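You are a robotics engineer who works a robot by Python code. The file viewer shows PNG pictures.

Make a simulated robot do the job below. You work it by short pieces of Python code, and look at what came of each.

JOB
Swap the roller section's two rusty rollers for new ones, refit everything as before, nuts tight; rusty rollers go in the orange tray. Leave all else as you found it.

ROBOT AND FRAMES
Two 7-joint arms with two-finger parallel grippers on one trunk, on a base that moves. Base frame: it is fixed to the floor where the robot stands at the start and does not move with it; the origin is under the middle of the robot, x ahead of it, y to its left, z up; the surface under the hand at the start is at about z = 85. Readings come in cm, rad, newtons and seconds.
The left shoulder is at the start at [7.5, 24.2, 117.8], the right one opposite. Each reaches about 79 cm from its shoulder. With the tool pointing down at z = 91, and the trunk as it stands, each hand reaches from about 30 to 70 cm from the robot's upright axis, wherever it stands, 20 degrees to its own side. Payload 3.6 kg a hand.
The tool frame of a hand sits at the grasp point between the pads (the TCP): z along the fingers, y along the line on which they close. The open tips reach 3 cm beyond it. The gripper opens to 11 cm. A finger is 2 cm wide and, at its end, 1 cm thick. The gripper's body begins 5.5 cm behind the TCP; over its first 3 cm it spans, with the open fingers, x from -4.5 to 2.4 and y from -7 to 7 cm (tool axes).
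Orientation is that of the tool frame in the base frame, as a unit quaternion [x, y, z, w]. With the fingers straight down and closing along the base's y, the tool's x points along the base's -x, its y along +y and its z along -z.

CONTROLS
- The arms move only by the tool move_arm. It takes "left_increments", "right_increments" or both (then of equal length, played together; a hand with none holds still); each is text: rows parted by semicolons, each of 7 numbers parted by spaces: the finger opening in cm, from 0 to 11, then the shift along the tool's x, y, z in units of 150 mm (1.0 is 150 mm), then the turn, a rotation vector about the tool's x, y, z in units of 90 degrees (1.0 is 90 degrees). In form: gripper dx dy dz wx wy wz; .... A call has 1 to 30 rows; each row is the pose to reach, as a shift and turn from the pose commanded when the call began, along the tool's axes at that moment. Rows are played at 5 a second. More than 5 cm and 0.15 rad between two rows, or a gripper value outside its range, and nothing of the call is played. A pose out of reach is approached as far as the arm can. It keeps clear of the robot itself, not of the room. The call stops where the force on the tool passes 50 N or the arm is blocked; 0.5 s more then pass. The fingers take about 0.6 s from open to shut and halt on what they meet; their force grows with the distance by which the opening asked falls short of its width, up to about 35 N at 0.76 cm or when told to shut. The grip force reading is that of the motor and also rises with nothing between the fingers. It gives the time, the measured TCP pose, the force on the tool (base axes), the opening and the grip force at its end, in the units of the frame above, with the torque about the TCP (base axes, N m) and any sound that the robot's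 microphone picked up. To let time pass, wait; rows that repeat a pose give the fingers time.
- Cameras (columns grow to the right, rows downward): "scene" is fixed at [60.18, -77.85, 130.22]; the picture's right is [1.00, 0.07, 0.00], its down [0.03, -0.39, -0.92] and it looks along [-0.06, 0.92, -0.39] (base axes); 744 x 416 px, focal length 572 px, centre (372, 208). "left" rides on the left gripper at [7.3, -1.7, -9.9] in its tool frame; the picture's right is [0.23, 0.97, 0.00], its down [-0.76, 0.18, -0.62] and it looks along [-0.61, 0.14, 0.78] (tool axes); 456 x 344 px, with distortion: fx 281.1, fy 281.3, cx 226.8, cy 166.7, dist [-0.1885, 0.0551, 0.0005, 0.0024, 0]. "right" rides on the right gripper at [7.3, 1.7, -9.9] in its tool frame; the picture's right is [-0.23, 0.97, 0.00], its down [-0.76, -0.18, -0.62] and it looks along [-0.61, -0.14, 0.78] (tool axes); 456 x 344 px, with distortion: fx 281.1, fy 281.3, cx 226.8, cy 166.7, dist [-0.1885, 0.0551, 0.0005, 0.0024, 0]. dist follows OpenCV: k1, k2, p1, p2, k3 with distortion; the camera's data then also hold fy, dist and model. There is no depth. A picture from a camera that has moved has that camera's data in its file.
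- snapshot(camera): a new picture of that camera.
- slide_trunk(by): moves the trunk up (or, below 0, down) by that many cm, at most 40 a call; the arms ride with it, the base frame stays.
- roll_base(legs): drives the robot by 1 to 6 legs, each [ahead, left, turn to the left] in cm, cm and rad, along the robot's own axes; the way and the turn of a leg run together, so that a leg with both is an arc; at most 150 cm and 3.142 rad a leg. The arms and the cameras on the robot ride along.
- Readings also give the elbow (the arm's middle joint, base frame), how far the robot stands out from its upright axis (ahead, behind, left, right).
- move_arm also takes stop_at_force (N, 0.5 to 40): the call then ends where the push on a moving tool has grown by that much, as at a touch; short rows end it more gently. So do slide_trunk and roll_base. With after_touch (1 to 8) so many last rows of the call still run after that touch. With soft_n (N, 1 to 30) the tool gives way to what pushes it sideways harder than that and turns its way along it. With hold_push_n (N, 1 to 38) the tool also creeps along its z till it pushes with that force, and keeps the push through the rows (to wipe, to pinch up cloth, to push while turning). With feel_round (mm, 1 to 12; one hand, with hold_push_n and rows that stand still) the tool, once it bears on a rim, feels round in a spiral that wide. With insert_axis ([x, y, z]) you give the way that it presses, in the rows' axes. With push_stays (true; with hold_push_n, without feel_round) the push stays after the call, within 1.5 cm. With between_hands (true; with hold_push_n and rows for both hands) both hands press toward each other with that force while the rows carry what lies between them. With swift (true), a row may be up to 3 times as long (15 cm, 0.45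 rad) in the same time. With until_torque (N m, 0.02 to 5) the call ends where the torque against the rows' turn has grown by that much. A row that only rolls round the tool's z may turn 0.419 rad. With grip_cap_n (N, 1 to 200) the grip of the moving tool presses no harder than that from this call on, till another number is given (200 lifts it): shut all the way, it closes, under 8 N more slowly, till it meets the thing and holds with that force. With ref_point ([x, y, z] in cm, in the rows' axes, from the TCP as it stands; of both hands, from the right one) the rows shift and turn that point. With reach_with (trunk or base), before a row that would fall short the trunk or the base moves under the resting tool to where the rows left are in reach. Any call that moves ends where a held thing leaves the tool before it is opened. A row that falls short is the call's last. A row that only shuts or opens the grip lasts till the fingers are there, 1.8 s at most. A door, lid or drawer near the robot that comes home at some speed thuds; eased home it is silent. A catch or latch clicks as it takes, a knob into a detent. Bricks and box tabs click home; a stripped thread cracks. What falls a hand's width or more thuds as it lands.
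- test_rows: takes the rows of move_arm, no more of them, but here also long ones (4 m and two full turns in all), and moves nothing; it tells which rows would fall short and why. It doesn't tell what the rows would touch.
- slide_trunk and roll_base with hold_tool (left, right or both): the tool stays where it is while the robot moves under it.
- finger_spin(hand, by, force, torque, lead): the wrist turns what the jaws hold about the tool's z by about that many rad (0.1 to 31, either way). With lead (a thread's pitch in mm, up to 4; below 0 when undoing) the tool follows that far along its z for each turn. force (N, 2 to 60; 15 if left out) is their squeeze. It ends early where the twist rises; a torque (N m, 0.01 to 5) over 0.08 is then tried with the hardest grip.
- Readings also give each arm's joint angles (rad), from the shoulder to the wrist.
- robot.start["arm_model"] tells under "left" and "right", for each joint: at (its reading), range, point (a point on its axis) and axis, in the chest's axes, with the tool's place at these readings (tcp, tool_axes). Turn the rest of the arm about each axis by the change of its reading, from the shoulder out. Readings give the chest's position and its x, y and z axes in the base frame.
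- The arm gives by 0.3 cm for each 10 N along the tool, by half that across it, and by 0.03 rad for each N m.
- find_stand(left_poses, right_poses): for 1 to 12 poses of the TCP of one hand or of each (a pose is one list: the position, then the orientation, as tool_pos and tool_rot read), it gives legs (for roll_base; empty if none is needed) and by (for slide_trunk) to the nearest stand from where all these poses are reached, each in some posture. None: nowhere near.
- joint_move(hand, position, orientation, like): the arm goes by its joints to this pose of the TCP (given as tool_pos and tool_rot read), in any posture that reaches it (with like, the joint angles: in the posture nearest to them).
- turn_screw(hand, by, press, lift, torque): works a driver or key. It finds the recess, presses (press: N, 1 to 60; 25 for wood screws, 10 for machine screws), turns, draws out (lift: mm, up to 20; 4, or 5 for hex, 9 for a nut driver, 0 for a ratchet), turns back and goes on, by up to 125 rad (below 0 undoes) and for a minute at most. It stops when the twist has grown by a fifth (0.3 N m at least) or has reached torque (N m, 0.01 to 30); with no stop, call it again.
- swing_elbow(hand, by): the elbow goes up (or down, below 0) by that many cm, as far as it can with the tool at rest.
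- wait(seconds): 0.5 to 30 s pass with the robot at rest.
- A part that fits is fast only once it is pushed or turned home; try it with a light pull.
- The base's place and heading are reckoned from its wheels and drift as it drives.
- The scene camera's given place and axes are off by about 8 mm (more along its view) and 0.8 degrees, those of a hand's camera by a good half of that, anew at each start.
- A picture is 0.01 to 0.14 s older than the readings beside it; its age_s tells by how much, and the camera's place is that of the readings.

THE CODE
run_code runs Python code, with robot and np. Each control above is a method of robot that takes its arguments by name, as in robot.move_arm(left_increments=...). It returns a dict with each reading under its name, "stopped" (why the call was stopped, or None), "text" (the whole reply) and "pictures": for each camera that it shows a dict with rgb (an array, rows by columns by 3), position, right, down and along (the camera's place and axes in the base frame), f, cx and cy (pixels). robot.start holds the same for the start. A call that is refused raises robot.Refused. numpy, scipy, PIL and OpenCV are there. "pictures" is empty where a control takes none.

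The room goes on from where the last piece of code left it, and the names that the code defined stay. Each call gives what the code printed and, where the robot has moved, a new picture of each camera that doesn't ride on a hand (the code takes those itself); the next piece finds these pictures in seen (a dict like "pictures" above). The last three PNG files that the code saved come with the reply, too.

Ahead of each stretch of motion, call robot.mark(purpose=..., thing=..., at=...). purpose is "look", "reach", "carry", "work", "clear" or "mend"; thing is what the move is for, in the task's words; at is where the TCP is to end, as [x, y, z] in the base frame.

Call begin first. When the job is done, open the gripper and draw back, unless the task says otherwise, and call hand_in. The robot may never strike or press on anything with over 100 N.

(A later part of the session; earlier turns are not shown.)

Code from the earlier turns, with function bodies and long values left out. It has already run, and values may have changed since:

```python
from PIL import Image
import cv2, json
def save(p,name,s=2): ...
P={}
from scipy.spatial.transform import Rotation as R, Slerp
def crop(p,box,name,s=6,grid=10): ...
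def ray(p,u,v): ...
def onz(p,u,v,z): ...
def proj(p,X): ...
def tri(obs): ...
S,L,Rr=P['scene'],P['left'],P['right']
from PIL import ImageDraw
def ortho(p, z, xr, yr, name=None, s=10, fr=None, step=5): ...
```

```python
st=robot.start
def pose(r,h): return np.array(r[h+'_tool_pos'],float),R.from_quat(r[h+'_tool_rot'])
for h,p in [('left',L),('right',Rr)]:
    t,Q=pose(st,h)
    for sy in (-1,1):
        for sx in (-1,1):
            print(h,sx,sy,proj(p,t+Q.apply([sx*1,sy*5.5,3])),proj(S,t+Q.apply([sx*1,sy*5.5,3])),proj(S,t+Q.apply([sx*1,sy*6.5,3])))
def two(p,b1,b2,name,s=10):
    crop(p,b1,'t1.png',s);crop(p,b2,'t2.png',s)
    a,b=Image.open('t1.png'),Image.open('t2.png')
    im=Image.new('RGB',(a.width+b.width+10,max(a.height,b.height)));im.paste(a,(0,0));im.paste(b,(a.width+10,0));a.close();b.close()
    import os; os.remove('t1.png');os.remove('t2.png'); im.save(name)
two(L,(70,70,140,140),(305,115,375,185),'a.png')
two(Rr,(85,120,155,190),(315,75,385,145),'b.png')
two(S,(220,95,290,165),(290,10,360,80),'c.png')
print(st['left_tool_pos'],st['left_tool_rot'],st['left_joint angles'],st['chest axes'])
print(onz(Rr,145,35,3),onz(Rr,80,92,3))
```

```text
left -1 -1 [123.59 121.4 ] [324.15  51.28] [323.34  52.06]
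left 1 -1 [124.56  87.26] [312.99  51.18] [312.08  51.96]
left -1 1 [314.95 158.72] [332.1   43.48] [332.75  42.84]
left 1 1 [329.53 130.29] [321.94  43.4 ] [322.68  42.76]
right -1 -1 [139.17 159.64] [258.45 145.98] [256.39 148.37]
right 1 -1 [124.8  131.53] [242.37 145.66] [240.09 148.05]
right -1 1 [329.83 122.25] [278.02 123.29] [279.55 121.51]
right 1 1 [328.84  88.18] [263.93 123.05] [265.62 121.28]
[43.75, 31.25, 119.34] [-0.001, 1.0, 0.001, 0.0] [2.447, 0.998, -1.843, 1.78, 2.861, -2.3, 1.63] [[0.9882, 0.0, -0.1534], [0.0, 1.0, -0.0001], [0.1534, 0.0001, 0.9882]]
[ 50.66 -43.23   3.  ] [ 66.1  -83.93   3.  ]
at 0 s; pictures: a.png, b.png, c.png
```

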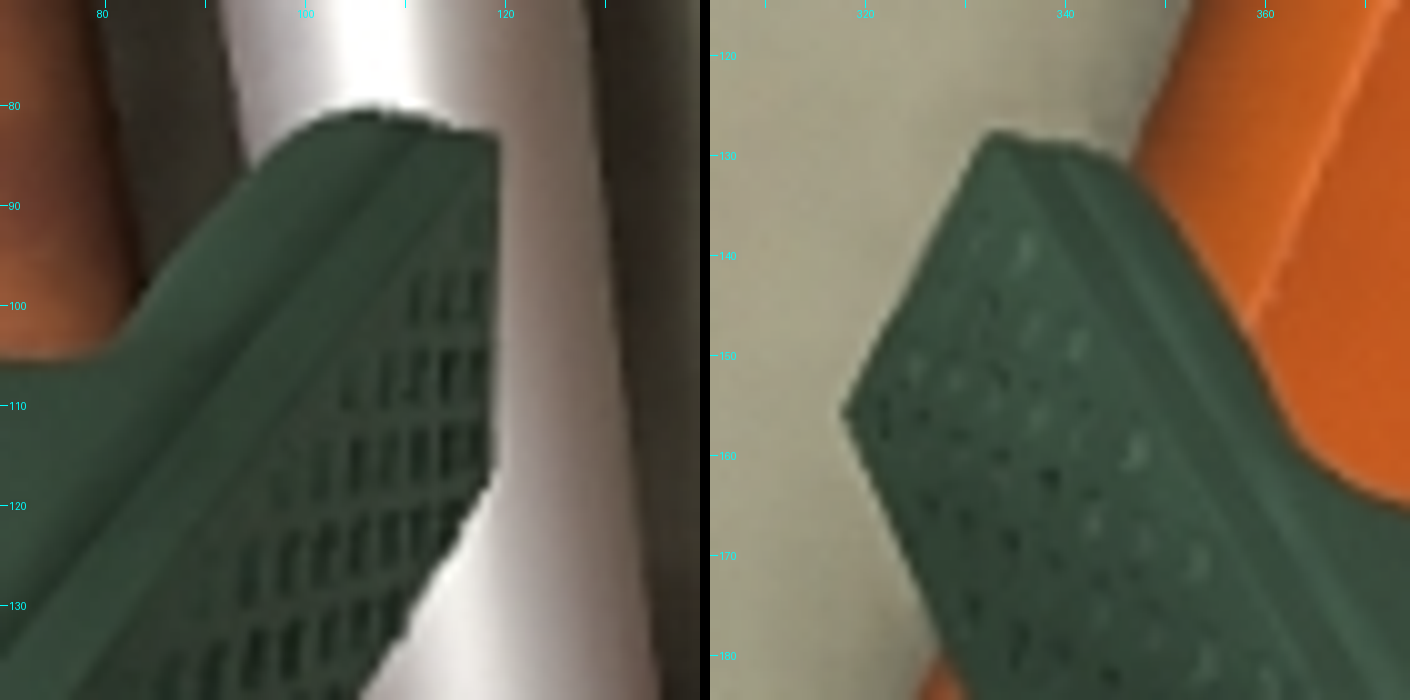

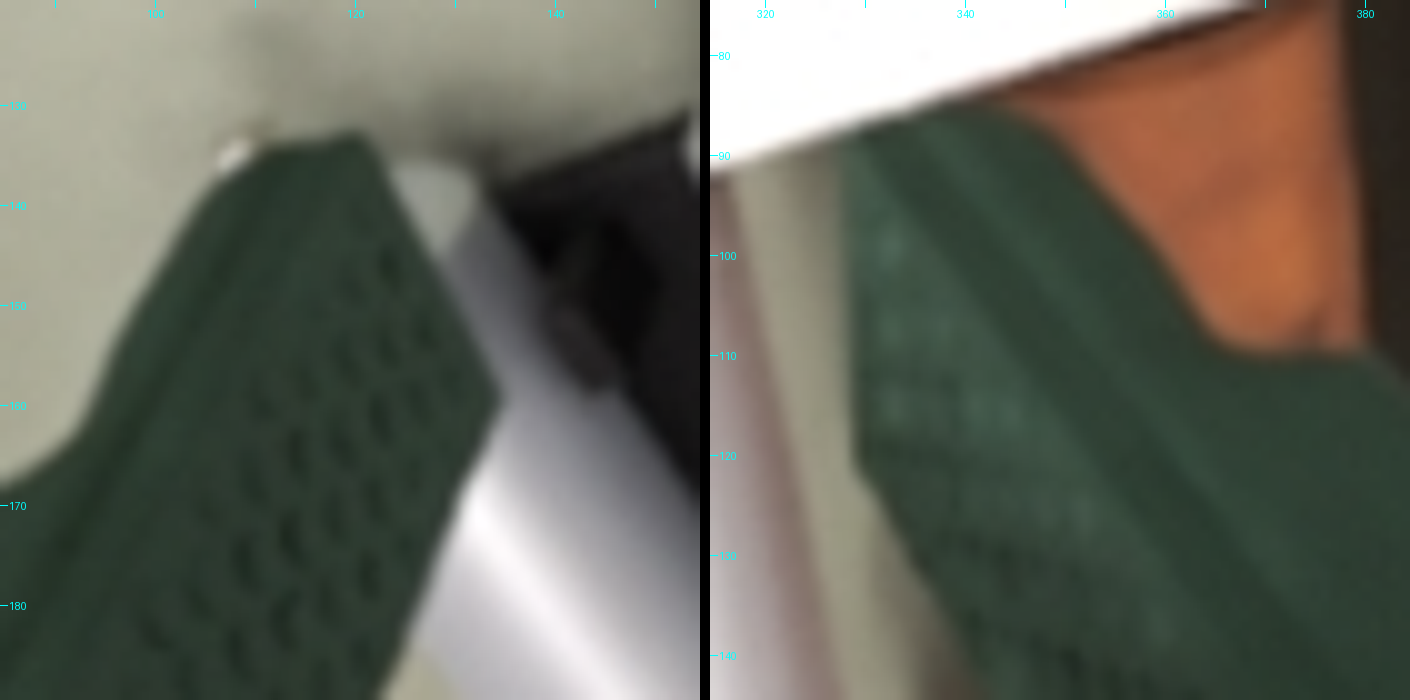

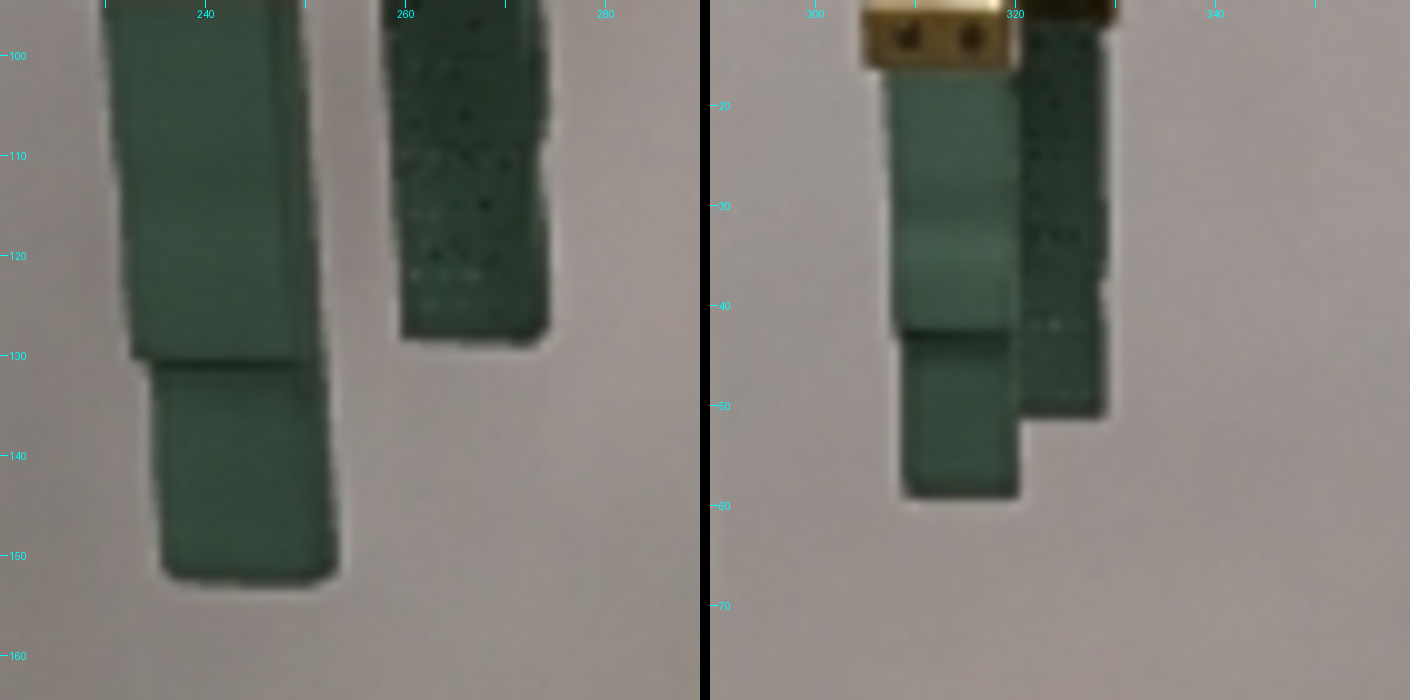

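```python
from scipy.optimize import least_squares
def tag(p,r,h):
    p=dict(p); p['cam']=h
    if h!='scene': p['tp'],p['tq']=pose(r,h)
    p['epoch']=EPOCH
    return p
EPOCH=0
S=tag(P['scene'],st,'scene');L=tag(P['left'],st,'left');Rr=tag(P['right'],st,'right')
CAL={'scene':np.zeros(6),'left':np.zeros(6),'right':np.zeros(6)}
def cor(p,cal=None):
    c=(CAL if cal is None else cal)[p['cam']]
    M=np.array([p['right'],p['down'],p['along']]).T
    q=dict(p); M2=M@R.from_rotvec(c[3:]).as_matrix()
    q['position']=p['position']+M@c[:3]; q['right'],q['down'],q['along']=M2.T
    return q
free={'nNL':[(S,316,149.7),(L,269.6,26.5)],'nFL':[(S,437.7,147.7),(L,241.7,194.5)],'nNR':[(S,315,230.7),(Rr,250.8,115.7)],
'k1':[(S,307.5,255.5),(Rr,226,103.8)],'k2':[(S,323,255.2),(Rr,233,119)],'fb':[(S,308.5,309),(Rr,225.7,76.5)],
'red':[(S,404.5,222.8),(Rr,283.3,201.5)],'ax1':[(S,306.5,325.5),(Rr,160.5,113.5)],'yp1':[(S,337.3,139.5),(L,265.5,71)],'yp2':[(S,417.7,138.2),(L,246.5,183.3)],
'nFR':[(S,492,226.3)]}
fing=[(L,'left',-1,-1,0,119,117.5),(L,'left',1,-1,0,119.6,83),(L,'left',-1,1,0,317.5,155.7),(L,'left',1,1,0,332.3,127.3),
(Rr,'right',-1,-1,0,134.8,159.5),(Rr,'right',1,-1,0,120.5,132.3),(Rr,'right',-1,1,0,329,121.3),(Rr,'right',1,1,0,327.8,87.5),
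(S,'right',1,1,0,259.7,128.5),(S,'right',-1,1,0,273.7,129),(S,'right',1,-1,1,235.8,152.7),(S,'right',-1,-1,1,251.8,153.2),
(S,'left',-1,1,0,328.8,51.3),(S,'left',1,-1,1,308.8,59.3),(S,'left',-1,-1,1,319.8,59.4)]
names=list(free)
X0=np.array([tri(free[n])[0] if len(free[n])>1 else [72.5,-1.5,95.5] for n in names])
def res(v):
    cal={'scene':v[:6],'left':v[6:12],'right':v[12:18]}; g=v[18:21]; X=dict(zip(names,v[21:].reshape(-1,3)))
    r=[v[:3]/[.5,.5,.8],v[3:6]/.01,v[6:9]/.3,v[9:12]/.006,v[12:15]/.3,v[15:18]/.006,g/[.05,.1,.1]]
    for n in names:
        for p,u,w in free[n]: r.append((proj(cor(p,cal),X[n])-[u,w])/.5)
    for p,h,sx,sy,o,u,w in fing:
        t,Q=pose(st,h); r.append((proj(cor(p,cal),t+Q.apply([sx*(1+g[0]),sy*(5.5+g[1]+o),3+g[2]]))-[u,w])/.6)
    r.append(np.array([X['nNL'][2]-X['nFL'][2],X['nNL'][2]-X['nNR'][2],X['nNL'][2]-X['nFR'][2],X['yp1'][2]-X['yp2'][2]])/.05)
    r.append((X['nNL']-X['nFL']-X['nNR']+X['nFR'])[:2]/.05)
    e1=X['nFL']-X['nNL'];e2=X['nNL']-X['nNR']; r.append([e1@e2/41/.05,(X['fb'][2]-85)/.4])
    return np.concatenate(r)
sol=least_squares(res,np.r_[np.zeros(21),X0.ravel()]); v=sol.x
CAL={'scene':v[:6],'left':v[6:12],'right':v[12:18]}
print(sol.cost,{k:(c[:3],np.degrees(c[3:])) for k,c in CAL.items()},v[18:21])
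X=dict(zip(names,v[21:].reshape(-1,3)))
for n in names: print(n,X[n])
e2=X['nNL']-X['nNR']; print(np.degrees(np.arctan2(-e2[0],e2[1])),np.linalg.norm(e2),np.linalg.norm(X['nFL']-X['nNL']))
AM=st['arm_model']
def fk(h,q):
    m=AM[h]; T=np.eye(4); pts=[]
    for i in range(7):
        a=np.array(m['axis'][i]);a/=np.linalg.norm(a);p=np.array(m['point'][i])
        pts.append(T[:3,:3]@p+T[:3,3])
        Ri=R.from_rotvec(a*(q[i]-m['at'][i])).as_matrix(); Ti=np.eye(4);Ti[:3,:3]=Ri;Ti[:3,3]=p-Ri@p; T=T@Ti
    return T[:3,:3]@m['tcp']+T[:3,3],T[:3,:3]@np.array(m['tool_axes']).T,pts
for h in AM:
    C=np.array(st['chest axes']).T; t,M,pts=fk(h,st[h+'_joint angles']); print(C@t+st['chest position'],C@M)
```

```text
9.333850206881559 {'scene': (array([ 0.17,  0.39, -0.29]), array([ 0.89,  0.4 , -0.45])), 'left': (array([-0.03,  0.09,  0.32]), array([-0.24,  0.25,  0.09])), 'right': (array([0.21, 0.06, 0.05]), array([ 0.17, -0.18,  0.08]))} [-0.02  0.08 -0.02]
nNL [41.85 35.7  96.51]
nFL [67.27 39.47 96.51]
nNR [47.92 -4.94 96.5 ]
k1 [47.23 -7.47 93.82]
k2 [49.35 -7.13 93.78]
fb [47.13 -7.54 85.18]
red [60.62 -3.03 97.38]
ax1 [ 48.67 -17.12  88.84]
yp1 [46.25 36.35 98.65]
yp2 [62.91 38.84 98.65]
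nFR [73.35 -1.17 96.5 ]
8.500221696933163 41.087861017934664 25.695858383504582
[ 43.91  31.11 119.42] [[-1. -0.  0.]
 [-0.  1. -0.]
 [-0. -0. -1.]]
[ 40.83  -6.09 113.09] [[-1. -0.  0.]
 [-0.  1.  0.]
 [-0.  0. -1.]]
at 0 s; pictures: none, as the robot has not moved
```

```python
FC=(X['nNL']+X['nFL']+X['nNR']+X['nFR'])/4; FC[2]=0; YAW=np.radians(8.5)
def W(p): return R.from_euler('z',YAW).apply(np.array(p,float))+FC
def Fm(p): return R.from_euler('z',-YAW).apply(np.array(p,float)-FC)
print(FC)
for n in names: print(n,Fm(X[n]))
Sc,Lc,Rc=cor(S),cor(L),cor(Rr)
def ona(p,u,v,a):
    o,d=ray(p,u,v); o=Fm(o); d=R.from_euler('z',-YAW).apply(d); return o+d*(a-o[0])/d[0]
def onb(p,u,v,b):
    o,d=ray(p,u,v); o=Fm(o); d=R.from_euler('z',-YAW).apply(d); return o+d*(b-o[1])/d[1]
print('end face')
for n,uv in dict(kTL=(307.5,255.5),kBL=(307.7,264),kBR=(323.5,263.5),fB=(308.5,309),k2TL=(487,250.3),k2TR=(502,250),k2B=(486,258.7),xm=(325,290.5)).items(): print(n,onb(Sc,*uv,-23.0))
print('black bar',[onb(Sc,*uv,-20.55-1.4) for uv in [(301,246.5),(301,253),(507,241.3),(507,247)]])
print('nut',[onb(Sc,*uv,-20.55-1.4) for uv in [(315,235.5),(315,242.5)]],[onb(Sc,*uv,-20.55) for uv in [(304,235),(326,235)]])
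print('sensor',[onb(Sc,*uv,-20.55-1.1) for uv in [(388,227),(422.3,226.3),(388,243)]])
print('yellow',[onb(Sc,*uv,20.55-1.4) for uv in [(306.5,160.3),(306.7,164.7),(448.3,158),(448.3,162.3)]])
ortho(Lc,92,(-20,20),(-25,50),'a.png',18,fr=W)
ortho(Rc,92,(-20,20),(-50,20),'b.png',18,fr=W)
print('slots',[ona(Rc,*uv,-13.9) for uv in [(284,73),(294,69.3),(285,78.5),(296.5,74)]])
```

```text
[57.6  17.27  0.  ]
nNL [-12.85  20.56  96.51]
nFL [12.85 20.53 96.51]
nNR [-12.85 -20.53  96.5 ]
k1 [-13.91 -22.93  93.82]
k2 [-11.76 -22.91  93.78]
fb [-14.02 -22.98  85.18]
red [ -0.01 -20.52  97.38]
ax1 [-13.91 -32.69  88.84]
yp1 [-8.4  20.55 98.65]
yp2 [ 8.45 20.55 98.65]
nFR [ 12.85 -20.56  96.5 ]
end face
kTL [-13.89 -23.    93.86]
kBL [-13.9  -23.    92.53]
kBR [-11.69 -23.    92.53]
fB [-14.02 -23.    85.2 ]
k2TL [ 11.67 -23.    93.85]
k2TR [ 13.87 -23.    93.83]
k2B [ 11.64 -23.    92.5 ]
xm [-11.57 -23.    88.18]
black bar [array([-14.79, -21.95,  94.77]), array([-14.82, -21.95,  93.76]), array([ 14.84, -21.95,  94.68]), array([ 14.93, -21.95,  93.76])]
nut [array([-12.78, -21.95,  96.41]), array([-12.81, -21.95,  95.33])] [array([-14.36, -20.55,  95.89]), array([-11.25, -20.55,  95.8 ])]
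sensor [array([ -2.51, -21.65,  97.29]), array([  2.38, -21.65,  97.27]), array([ -2.46, -21.65,  94.8 ])]
yellow [array([-14.87,  19.15,  94.66]), array([-14.86,  19.15,  93.7 ]), array([14.91, 19.15, 94.67]), array([14.97, 19.15, 93.72])]
slots [array([-13.9 , -15.62,  90.95]), array([-13.9 , -14.38,  90.88]), array([-13.9, -15.8,  92.6]), array([-13.9 , -14.41,  92.45])]
at 0 s; pictures: a.png, b.png
```

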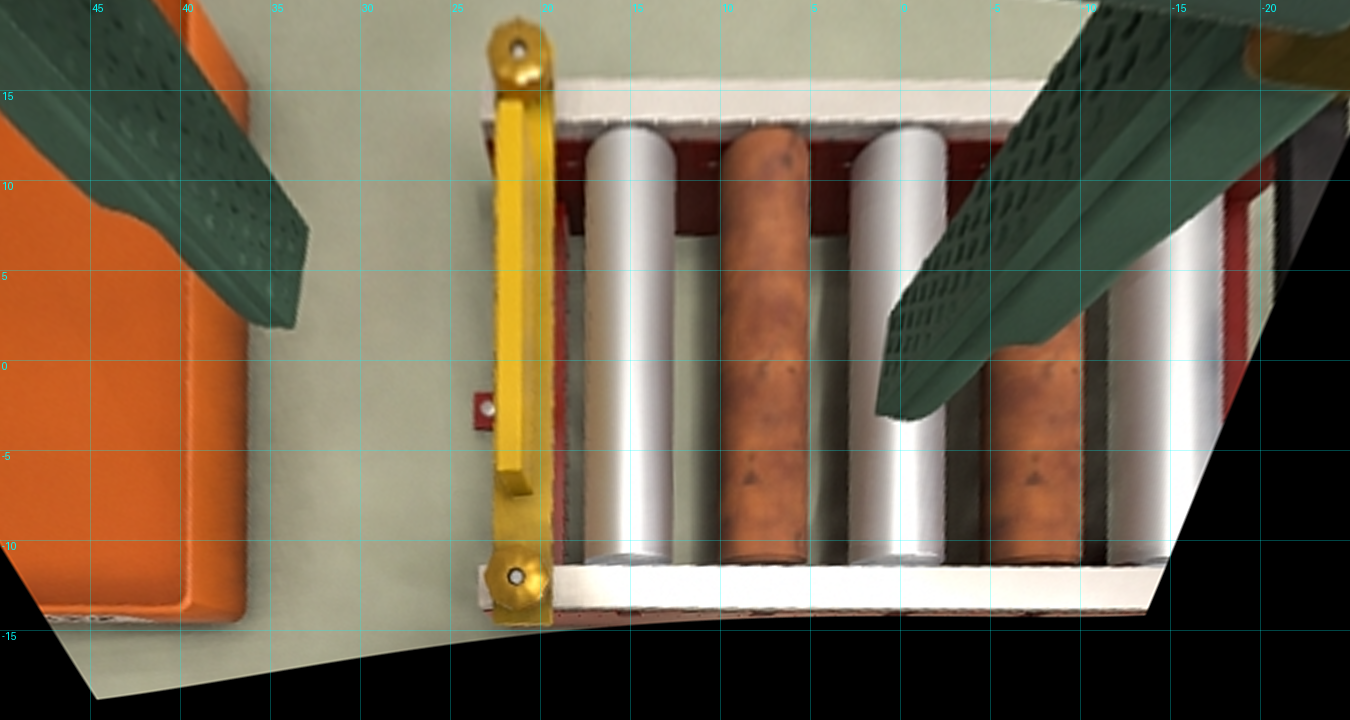

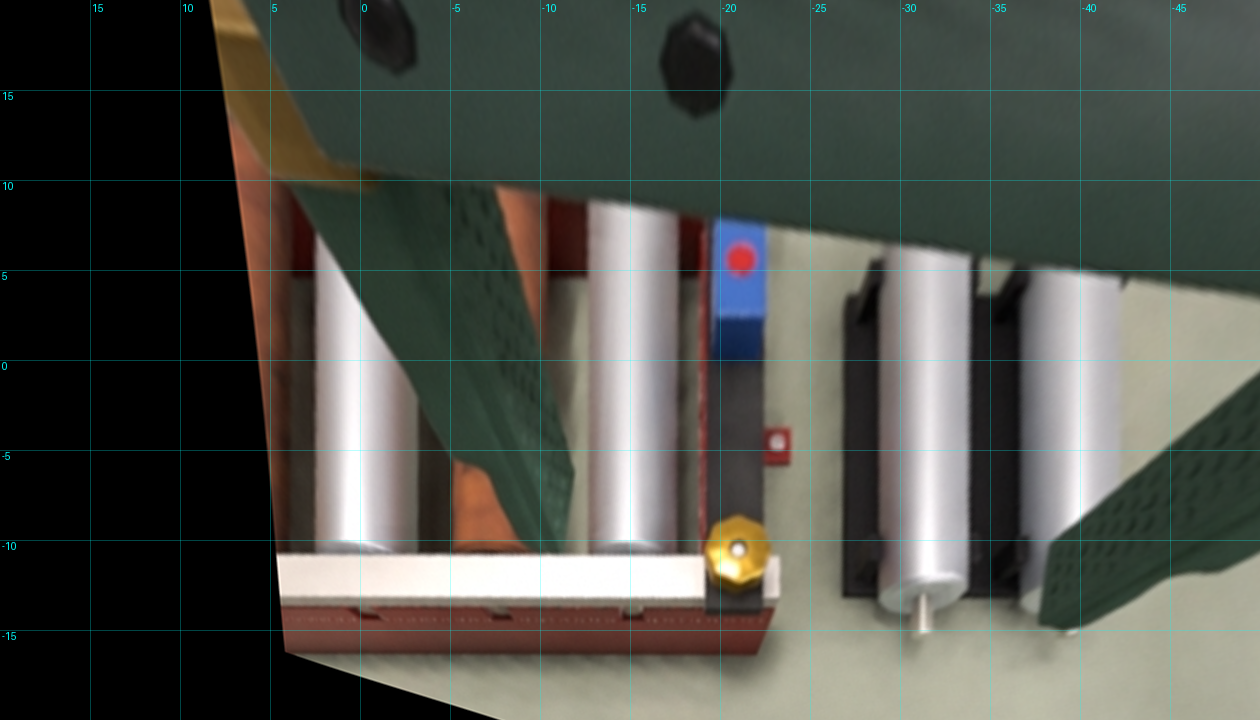

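```python
def down(yaw=0.): return R.from_euler('z',yaw)*R.from_quat([0,1,0,0])
def row(t0,Q0,t,Q,g):
    d=Q0.inv().apply(np.array(t)-t0)/15; w=(Q0.inv()*Q).as_rotvec()/(np.pi/2)
    return '%.3f '%g+' '.join('%.5f'%x for x in np.r_[d,w])
t0,Q0=pose(st,'left')
for x in [62,66,69,72,76,80]:
    r=robot.test_rows(left_increments=row(t0,Q0,[x,19,88.2],down(-np.pi/2),11)); print(x,r['text'])
for x in [24,28,32]:
    r=robot.test_rows(left_increments=row(t0,Q0,[x,19,96],down(-np.pi/2),11)); print(x,r['text'])
for x in [66,70,74,78]:
    r=robot.find_stand(left_poses=[[x,19,88.2]+list(down(-np.pi/2).as_quat())],right_poses=[[x,-19,88.2]+list(down(np.pi/2).as_quat())]); print(x,r['text'])
def ony(p,u,v,y):
    o,d=ray(p,u,v); return o+d*(y-o[1])/d[1]
for uv in [(134,180),(133,250),(122,285),(87,325),(108,360),(132,378),(158,410)]: print(uv,ony(Sc,*uv,0),ony(Sc,*uv,5))
```

```text
62 every row is in reach
66 every row is in reach
69 left hand would fall short: row 1 (row 1: the arm is stretched; short by 3.1 cm and 0.122 rad; the last pose is in reach with the trunk moved by -5.0 cm; with reach_with the robot looks for a place from which the rows are in reach)
72 left hand would fall short: row 1 (row 1: the arm is stretched; short by 7.0 cm and 0.244 rad; the last pose is in reach with the trunk moved by -15.0 cm; with reach_with the robot looks for a place from which the rows are in reach)
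76 left hand would fall short: row 1 (row 1: the arm is stretched; short by 12.0 cm and 0.401 rad; the last pose is in reach with the trunk moved by -25.0 cm; with reach_with the robot looks for a place from which the rows are in reach)
80 left hand would fall short: row 1 (row 1: the arm is stretched; short by 16.6 cm and 0.541 rad; no clear posture reaches the last pose from here; it does with the base 20.0 cm ahead and 0.0 to the left; with reach_with the robot looks for a place from which the rows are in reach)
24 left hand would fall short: row 1 (row 1: joint 4 at its end (1 is at the shoulder); short by 11.7 cm and 0.559 rad; the last pose is in reach with the trunk moved by 15.0 cm; with reach_with the robot looks for a place from which the rows are in reach)
28 left hand would fall short: row 1 (row 1: joint 4 at its end (1 is at the shoulder); short by 6.6 cm and 0.332 rad; the last pose is in reach with the trunk moved by 10.0 cm; with reach_with the robot looks for a place from which the rows are in reach)
32 every row is in reach
66 legs: [[7.5, 0.0, 0.0]]
by: -10.0
70 legs: [[7.5, 0.0, 0.0]]
by: -20.0
74 legs: [[15.0, 0.0, 0.0]]
by: -10.0
78 legs: [[30.0, 0.0, 0.0]]
by: 10.0
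(134, 180) [ 20.13   0.   101.52] [17.56  5.   99.7 ]
(133, 250) [18.22  0.   89.83] [15.52  5.   87.26]
(122, 285) [15.43  0.   83.42] [12.56  5.   80.45]
(87, 325) [ 8.15  0.   75.45] [ 4.82  5.   71.96]
(108, 360) [10.6  0.  68.5] [ 7.42  5.   64.57]
(132, 378) [14.29  0.   64.93] [11.35  5.   60.78]
(158, 410) [18.01  0.   58.18] [15.31  5.   53.59]
at 0 s; pictures: scene
```

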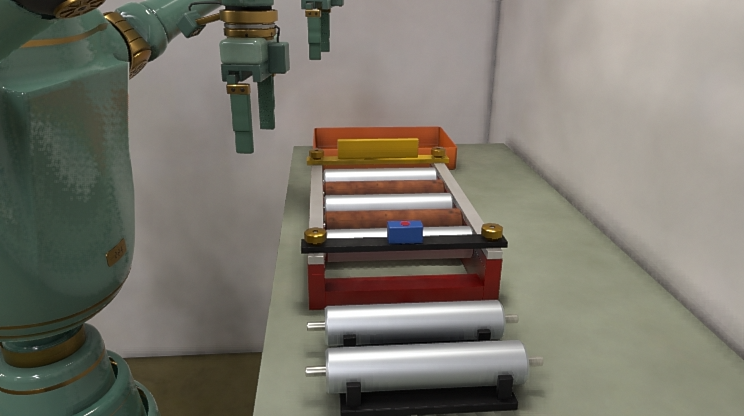

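```python
base0=np.array([0.29,-0.31,0])
def rel(a,b,z,A=45.5): return base0+[A+a,b,z]
for h,s in [('left',1),('right',-1)]:
    t0,Q0=pose(st,h)
    seq=[(rel(-12.85,s*20.55,106),0),(rel(-12.85,s*20.55,98),0),(rel(-12.85,s*20.55,104),0),(rel(12.85,s*20.55,104),0),(rel(12.85,s*20.55,98),0),(rel(0,s*20.55,99),0),
         (rel(12.85,s*19,102),-s*np.pi/4),(rel(12.85,s*19,102),-s*np.pi/2),(rel(12.85,s*19,95.7),-s*np.pi/2),(rel(20.3,s*19,101),-s*np.pi/2),(rel(20.3,s*19,88.2),-s*np.pi/2),(rel(20.3,s*19,101),-s*np.pi/2),(rel(-12.85,s*19,101),-s*np.pi/2),(rel(-12.85,s*19,95.7),-s*np.pi/2),
         (rel(0,s*19,103),0),(rel(0,-s*7.5,103),0),(rel(0,-s*7.5,93),0),(rel(0,s*55,103),0),(rel(0,s*55,89),0)]
    r=robot.test_rows(**{h+'_increments':';'.join(row(t0,Q0,t,down(y),5) for t,y in seq)}); print(h,r['text'])
C0=np.array(st['chest axes']).T; c0=np.array(st['chest position'])
def ik(h,t,Q,q0,C=C0,c=c0,w=0.02):
    lo,hi=np.array(AM[h]['range']).T; mid=(lo+hi)/2
    def f(q):
        p,M,pts=fk(h,q)
        return np.r_[C@p+c-t,30*R.from_matrix(C@M@Q.as_matrix().T).as_rotvec(),w*(q-q0),w*2*((q-mid)/(hi-lo)*2)**3]
    s=least_squares(f,np.clip(q0,lo+1e-3,hi-1e-3),bounds=(lo,hi)); return s.x,np.linalg.norm(s.fun[:6]),C@fk(h,s.x)[2][3]+c
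rng=np.random.default_rng(0)
for h,s in [('left',1),('right',-1)]:
  for a in (-12.85,12.85):
    sols=[]
    lo,hi=np.array(AM[h]['range']).T
    for k in range(14):
        q,e,el=ik(h,rel(a,s*20.55,98),down(0),rng.uniform(lo,hi) if k else np.array(st[h+'_joint angles']),w=0.003)
        if e<0.1: print(h,a,q,el)
```

```text
left left hand would fall short: row 16, 17, 18 (row 16: the arm would meet the other arm; short by 11.4 cm and 0.0 rad; another posture of the arm reaches the last pose; with reach_with the robot looks for a place from which the rows are in reach)
right right hand would fall short: row 7, 8, 9, 10, 11, 12, 13, 14, 15, 18, 19 (row 7: joint 7 at its end (1 is at the shoulder); short by 7.2 cm and 0.419 rad; another posture of the arm reaches the last pose; with reach_with the robot looks for a place from which the rows are in reach)
left -12.85 [ 1.87  0.98 -1.76  2.46  2.11 -1.76  2.02] [ 27.21  48.44 120.08]
left -12.85 [-0.72  2.36  0.76  2.46 -1.79  1.22 -2.03] [ 26.98  44.65 131.37]
left -12.85 [ 1.79  0.99 -1.68  2.46 -2.16  1.82 -2.24] [ 27.18  48.55 118.83]
left -12.85 [-0.56  2.51  0.57  2.46 -1.64  0.97 -1.99] [ 26.59  41.22 135.91]
left -12.85 [-0.53  2.55  0.53  2.46 -1.6   0.91 -1.99] [ 26.47  40.18 136.95]
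left -12.85 [-0.6   2.47  0.62  2.46  2.02 -1.04  1.7 ] [ 26.72  42.3  134.67]
left 12.85 [ 1.73  0.55 -1.61  1.31  2.18 -1.87  1.35] [ 35.73  37.91 117.89]
left 12.85 [ 1.33  0.43 -0.9   1.31  2.05 -2.49  1.64] [ 35.37  35.1  108.31]
left 12.85 [ 1.51  0.52 -1.23  1.31  2.09 -2.17  1.49] [ 35.6   37.23 112.72]
right -12.85 [ 1.95  0.99 -1.85  2.46 -2.08  1.7  -2.21] [ 26.72 -48.78 121.37]
right -12.85 [-0.63  2.4   0.66  2.46  2.02 -1.12  1.72] [ 26.43 -43.89 133.29]
right -12.85 [ 1.79  1.01 -1.68  2.46  2.13 -1.83  2.03] [ 26.67 -49.06 118.81]
right -12.85 [-0.57  2.47  0.58  2.46  2.02 -1.01  1.67] [ 26.29 -42.34 135.23]
right -12.85 [ 1.69  1.01 -1.57  2.46  2.15 -1.91  2.07] [ 26.63 -49.11 117.2 ]
right 12.85 [ 1.92  0.53 -1.93  1.31 -1.83  1.63 -2.9 ] [ 35.59 -37.58 122.18]
right 12.85 [ 1.97  0.51 -2.02  1.31 -1.74  1.57 -2.89] [ 35.58 -37.15 123.37]
right 12.85 [ 1.22  0.33 -0.63  1.31  2.66  2.86  2.39] [ 35.01 -32.71 105.21]
right 12.85 [ 1.88  0.54 -1.87  1.31  2.27 -1.68  1.24] [ 35.59 -37.82 121.4 ]
right 12.85 [ 1.43  0.5  -1.08  1.31 -2.76  2.3   3.  ] [ 35.38 -36.91 110.79]
right 12.85 [ 1.72  0.56 -1.58  1.31  2.17 -1.88  1.35] [ 35.57 -38.34 117.54]
right 12.85 [ 1.49  0.52 -1.2   1.31  2.08 -2.2   1.5 ] [ 35.44 -37.51 112.31]
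right 12.85 [ 2.08  0.44 -2.24  1.31 -1.5   1.42 -2.88] [ 35.53 -35.59 126.29]
at 0 s; pictures: scene
```

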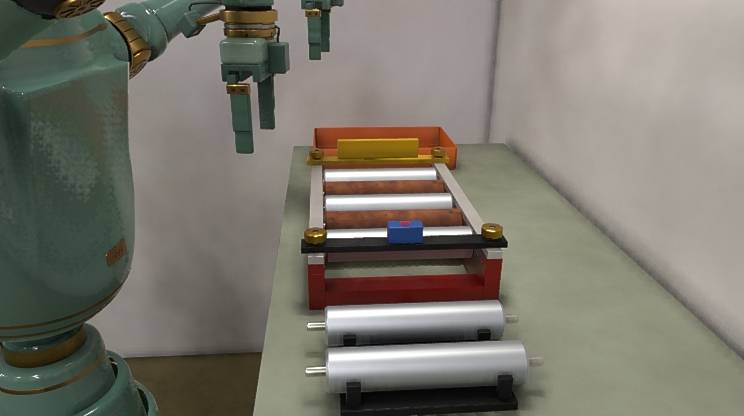

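```python
def tool_plane(p,u,v,ax,val):
    o,d=ray(cor(p),u,v); o=p['tq'].inv().apply(o-p['tp']); d=p['tq'].inv().apply(d); return o+d*(val-o[ax])/d[ax]
print(tool_plane(L,15,184,2,-5.5),tool_plane(L,434,246,2,-5.5),tool_plane(L,15,184,0,2.4),tool_plane(L,434,246,0,2.4))
goal=W([-45.8,0,0])[:2]; d=goal-base0[:2]; th=YAW+0.001
V=np.array([[np.sin(th)/th,-(1-np.cos(th))/th],[(1-np.cos(th))/th,np.sin(th)/th]])
leg=np.linalg.solve(V,d); print(goal,leg)
tl=np.r_[goal,0]+R.from_euler('z',th).apply(np.array(st['left_tool_pos'])-base0)
robot.mark(purpose='reach',thing='roller section',at=[float(x) for x in tl])
r=robot.roll_base(legs=[[float(leg[0]),float(leg[1]),float(th)]]); print(r['text']); last=r
EPOCH=1
def snap(h):
    r=robot.snapshot(camera=h); return tag(r['pictures'][h],r if h+'_tool_pos' in r else last,h)
L1=snap('left');R1=snap('right');S1=snap('scene')
save(L1,'a.png',3);save(R1,'b.png',3)
```

```text
[ 2.09 -5.53 -5.5 ] [ 2.18  5.7  -5.5 ] [ 2.4  -5.29 -5.77] [ 2.4   5.36 -5.7 ]
[12.3 10.5] [12.8   9.89]
time: 2.5
left_tool_pos: [50.76, 48.08, 119.26]
left_tool_rot: [-0.072, 0.997, 0.0, 0.0]
left_contact_force: [0.5, -0.5, -0.3]
left_moment: [0.0, -0.02, -0.01]
left_gripper_width: 11.0
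left_finger_force: 0.0
left_joint angles: [2.447, 0.998, -1.845, 1.782, 2.861, -2.3, 1.628]
left_elbow: [27.14, 62.74, 129.75]
right_tool_pos: [53.1, 10.91, 113.01]
right_tool_rot: [-0.072, 0.997, 0.0, 0.0]
right_contact_force: [0.6, 0.4, 0.1]
right_moment: [0.01, 0.01, 0.01]
right_gripper_width: 10.98
right_finger_force: 0.0
right_joint angles: [2.231, 0.414, -1.686, 1.864, -1.689, 1.857, -2.316]
right_elbow: [50.26, -18.03, 131.9]
trunk travel left (down, up): [-29.4, 46.9]
robot x, y, heading: [11.74, 11.1, 0.142]
stands out: [49.1, 30.2, 56.1, 39.9]
chest position: [17.5, 11.78, 118.1]
chest axes: [[0.978, 0.141, -0.1536], [-0.1428, 0.9898, -0.0005], [0.1519, 0.0224, 0.9881]]
at 3 s; pictures: scene, a.png, b.png
```

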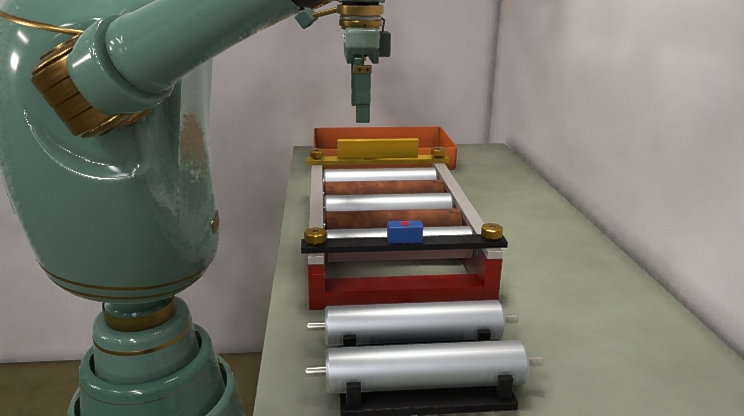

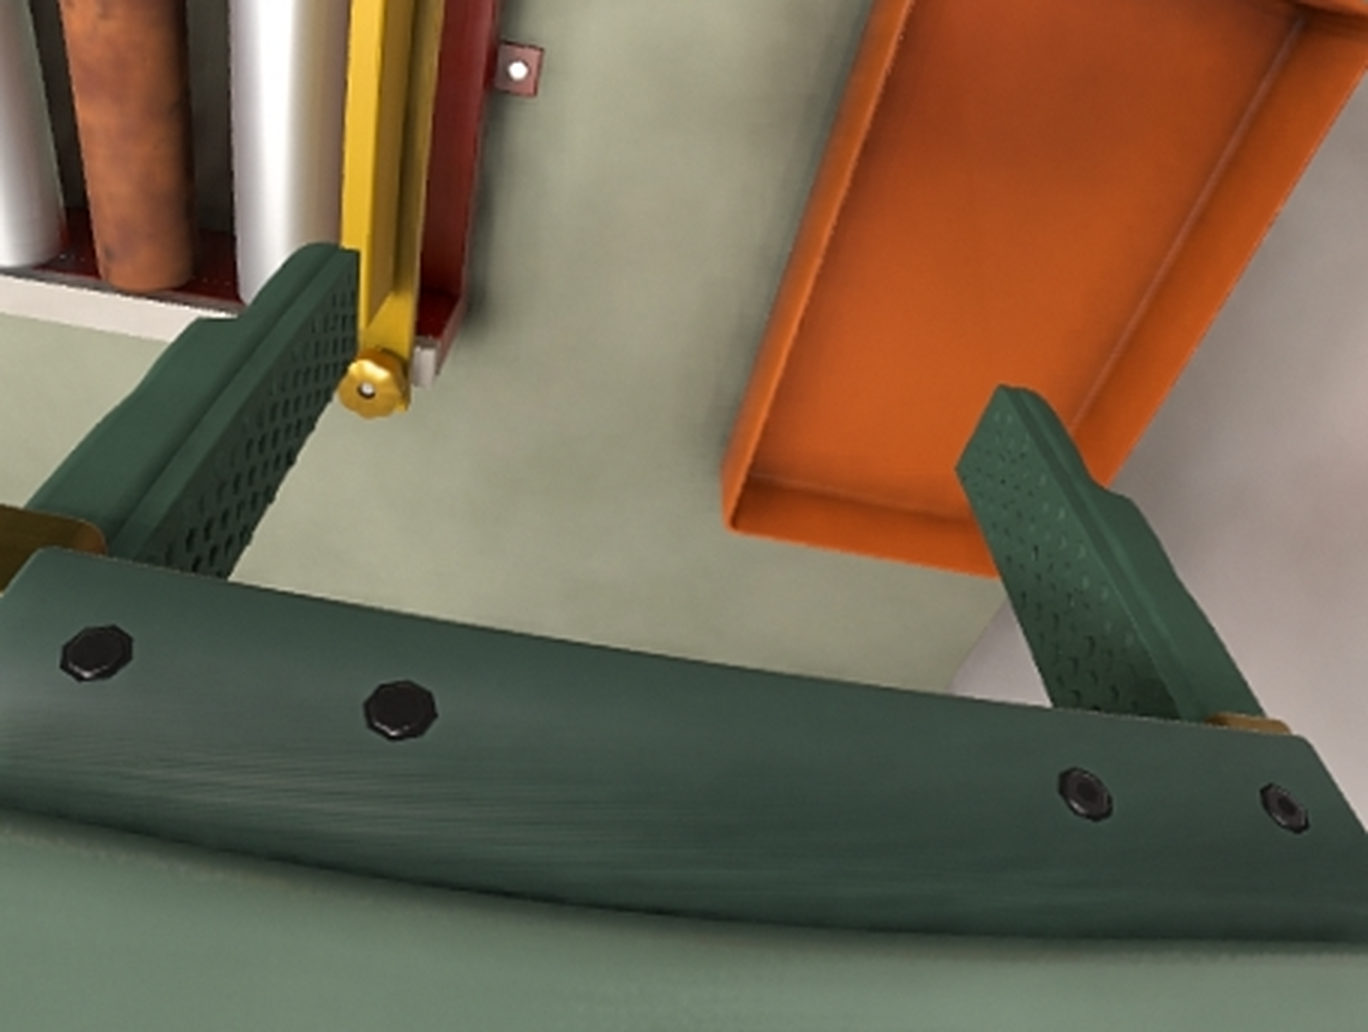

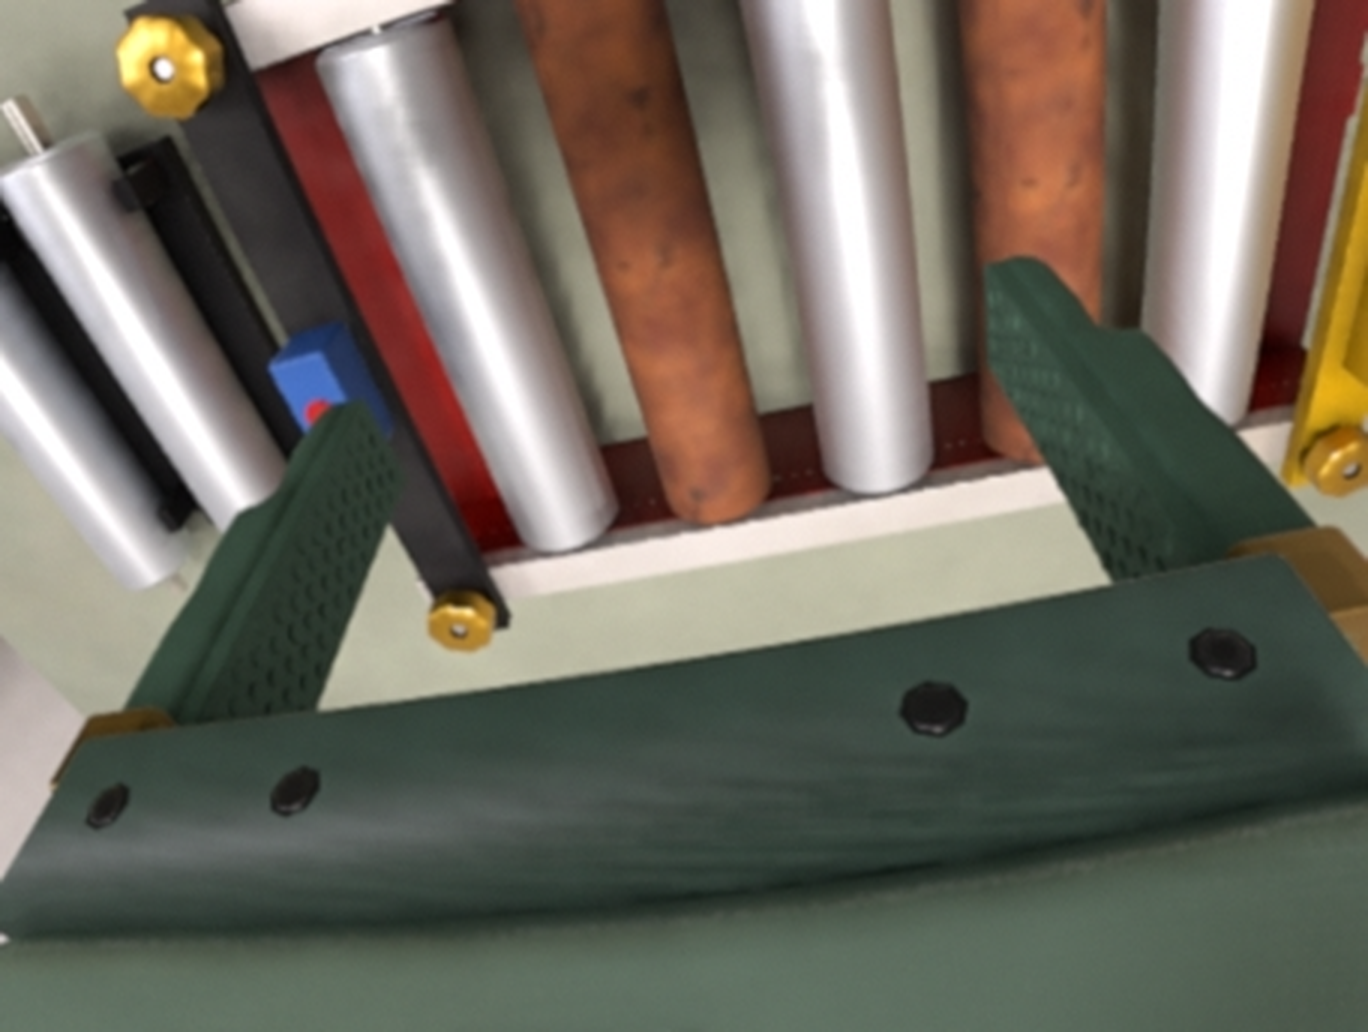

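```python
def cur(h): return pose(last,h)
def Qf(deg): return down(YAW+np.radians(deg))
def dense(t0,Q0,g0,wps,blend):
    # wps: list of (pos,Q or None,grip or None); polyline with rounded corners, Q and grip spread over the way up to their waypoint
    pts=[np.array(t0,float)]+[np.array(w[0],float) for w in wps]
    seg=np.array([max(np.linalg.norm(pts[i+1]-pts[i]),1e-3) for i in range(len(wps))]); cum=np.r_[0,np.cumsum(seg)]
    s=np.linspace(0,cum[-1],601); Pp=np.array([np.interp(s,cum,[p[k] for p in pts]) for k in range(3)]).T
    for i in range(1,len(pts)-1):
        b=min(blend,seg[i-1]*.5,seg[i]*.5)
        A=pts[i]+(pts[i-1]-pts[i])*b/seg[i-1];B=pts[i]+(pts[i+1]-pts[i])*b/seg[i]
        m=abs(s-cum[i])<b; u=((s[m]-cum[i]+b)/(2*b))[:,None]; Pp[m]=(1-u)**2*A+2*u*(1-u)*pts[i]+u*u*B
    ks=[0]+[cum[i+1] for i,w in enumerate(wps) if w[1] is not None]; Qs=[Q0]+[w[1] for w in wps if w[1] is not None]
    if ks[-1]<cum[-1]-1e-9: ks.append(cum[-1]);Qs.append(Qs[-1])
    QQ=Slerp(ks,R.concatenate(Qs))(np.clip(s,0,ks[-1]))
    kg=[0]+[cum[i+1] for i,w in enumerate(wps) if w[2] is not None]; G=np.interp(s,kg,[g0]+[w[2] for w in wps if w[2] is not None])
    return Pp,QQ,G
GR={'left':11.,'right':11.}
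def plan(paths,v=4.0,w=0.13,blend=4,n=None,hold=0,ease=True,base=None):
    D={};cost={}
    for h,wps in paths.items():
        t0,Q0=cur(h) if base is None else base[h]
        Pp,QQ,G=dense(t0,Q0,GR[h],wps,blend)
        c=np.maximum(np.linalg.norm(np.diff(Pp,axis=0),axis=1)/v,(QQ[:-1].inv()*QQ[1:]).magnitude()/w)+1e-9
        D[h]=(t0,Q0,Pp,QQ,G,np.r_[0,np.cumsum(c)])
    tot=max(d[5][-1] for d in D.values())
    N=n or int(np.ceil(tot+(2 if ease and tot>1.2 else 0)))
    N=max(N,1)
    wt=np.ones(N)
    if ease and N>=5: wt[0]=.4;wt[1]=.8;wt[-1]=.25;wt[-2]=.6
    elif ease and N>=3: wt[0]=.7;wt[-1]=.4
    u=np.cumsum(wt)/wt.sum(); out={}
    for h,(t0,Q0,Pp,QQ,G,c) in D.items():
        idx=np.clip(np.round(np.interp(u*c[-1],c,np.arange(601))).astype(int),0,600); idx[-1]=600
        rows=[row(t0,Q0,Pp[i],QQ[i],G[i]) for i in idx]; rows+=[rows[-1]]*hold
        out[h+'_increments']=';'.join(rows)
    return out,{h:float(d[4][-1]) for h,d in D.items()},N+hold
def brief(r,hs=('left','right')):
    for h in hs:
        t,Q=pose(r,h); e=(Qf(0).inv()*Q); e=(Q*Qf(0).inv()).as_euler('zyx',degrees=True)
        print(h,'F',Fm(t),'ypr',e,'f',R.from_euler('z',-YAW).apply(r[h+'_contact_force']),'m',r[h+'_moment'],'g',r[h+'_gripper_width'],r[h+'_finger_force'],'q',r[h+'_joint angles'])
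    ex=[l for l in r['text'].split('\n') if not l.startswith(('left_','right_','trunk travel','robot x','stands','chest'))]
    print('stopped:',r['stopped'],ex,'chest z',r['chest position'][2])
def go(paths,test=True,kw={},**k):
    global last
    rows,g,N=plan(paths,**k)
    if test:
        tt=robot.test_rows(**rows)['text']
        if 'every row is in reach' not in tt: print('NOT MOVED',tt); return None
    r=robot.move_arm(**rows,**kw); last=r; GR.update(g); print(N,'rows'); brief(r,list(paths)); return r
def mark(p,thing,at): robot.mark(purpose=p,thing=thing,at=[round(float(x),2) for x in at])
mark('reach','near nuts',W([-12.85,20.55,98]))
r=go({'left':[(W([-12.85,20.55,110]),Qf(-90),5),(W([-12.85,20.55,104]),None,None)],'right':[(W([-12.85,-20.55,108]),Qf(-90),5),(W([-12.85,-20.55,104]),None,None)]})
L2=snap('left');R2=snap('right')
save(L2,'a.png',3);save(R2,'b.png',3)
```

```text
16 rows
left F [-13.08  20.39 104.09] ypr [-89.9    0.16  -0.01] f [-0.35  0.36 -0.9 ] m [0.01, 0.01, 0.04] g 5.01 0.1 q [1.81, 0.967, -1.435, 2.428, 2.452, -2.054, 0.602]
right F [-12.94 -20.85 104.09] ypr [-89.99  -0.06   0.25] f [ 0.42 -0.57 -0.6 ] m [0.03, -0.01, 0.01] g 5.01 0.1 q [2.079, 1.011, -1.733, 2.431, -1.925, 1.836, -0.756]
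stopped: None ['time: 6.3', "left joints allow a turn about the tool's z of: [4.014, -2.967]", "right joints allow a turn about the tool's z of: [4.363, -2.269]"] chest z 117.93
at 6 s; pictures: scene, a.png, b.png
```

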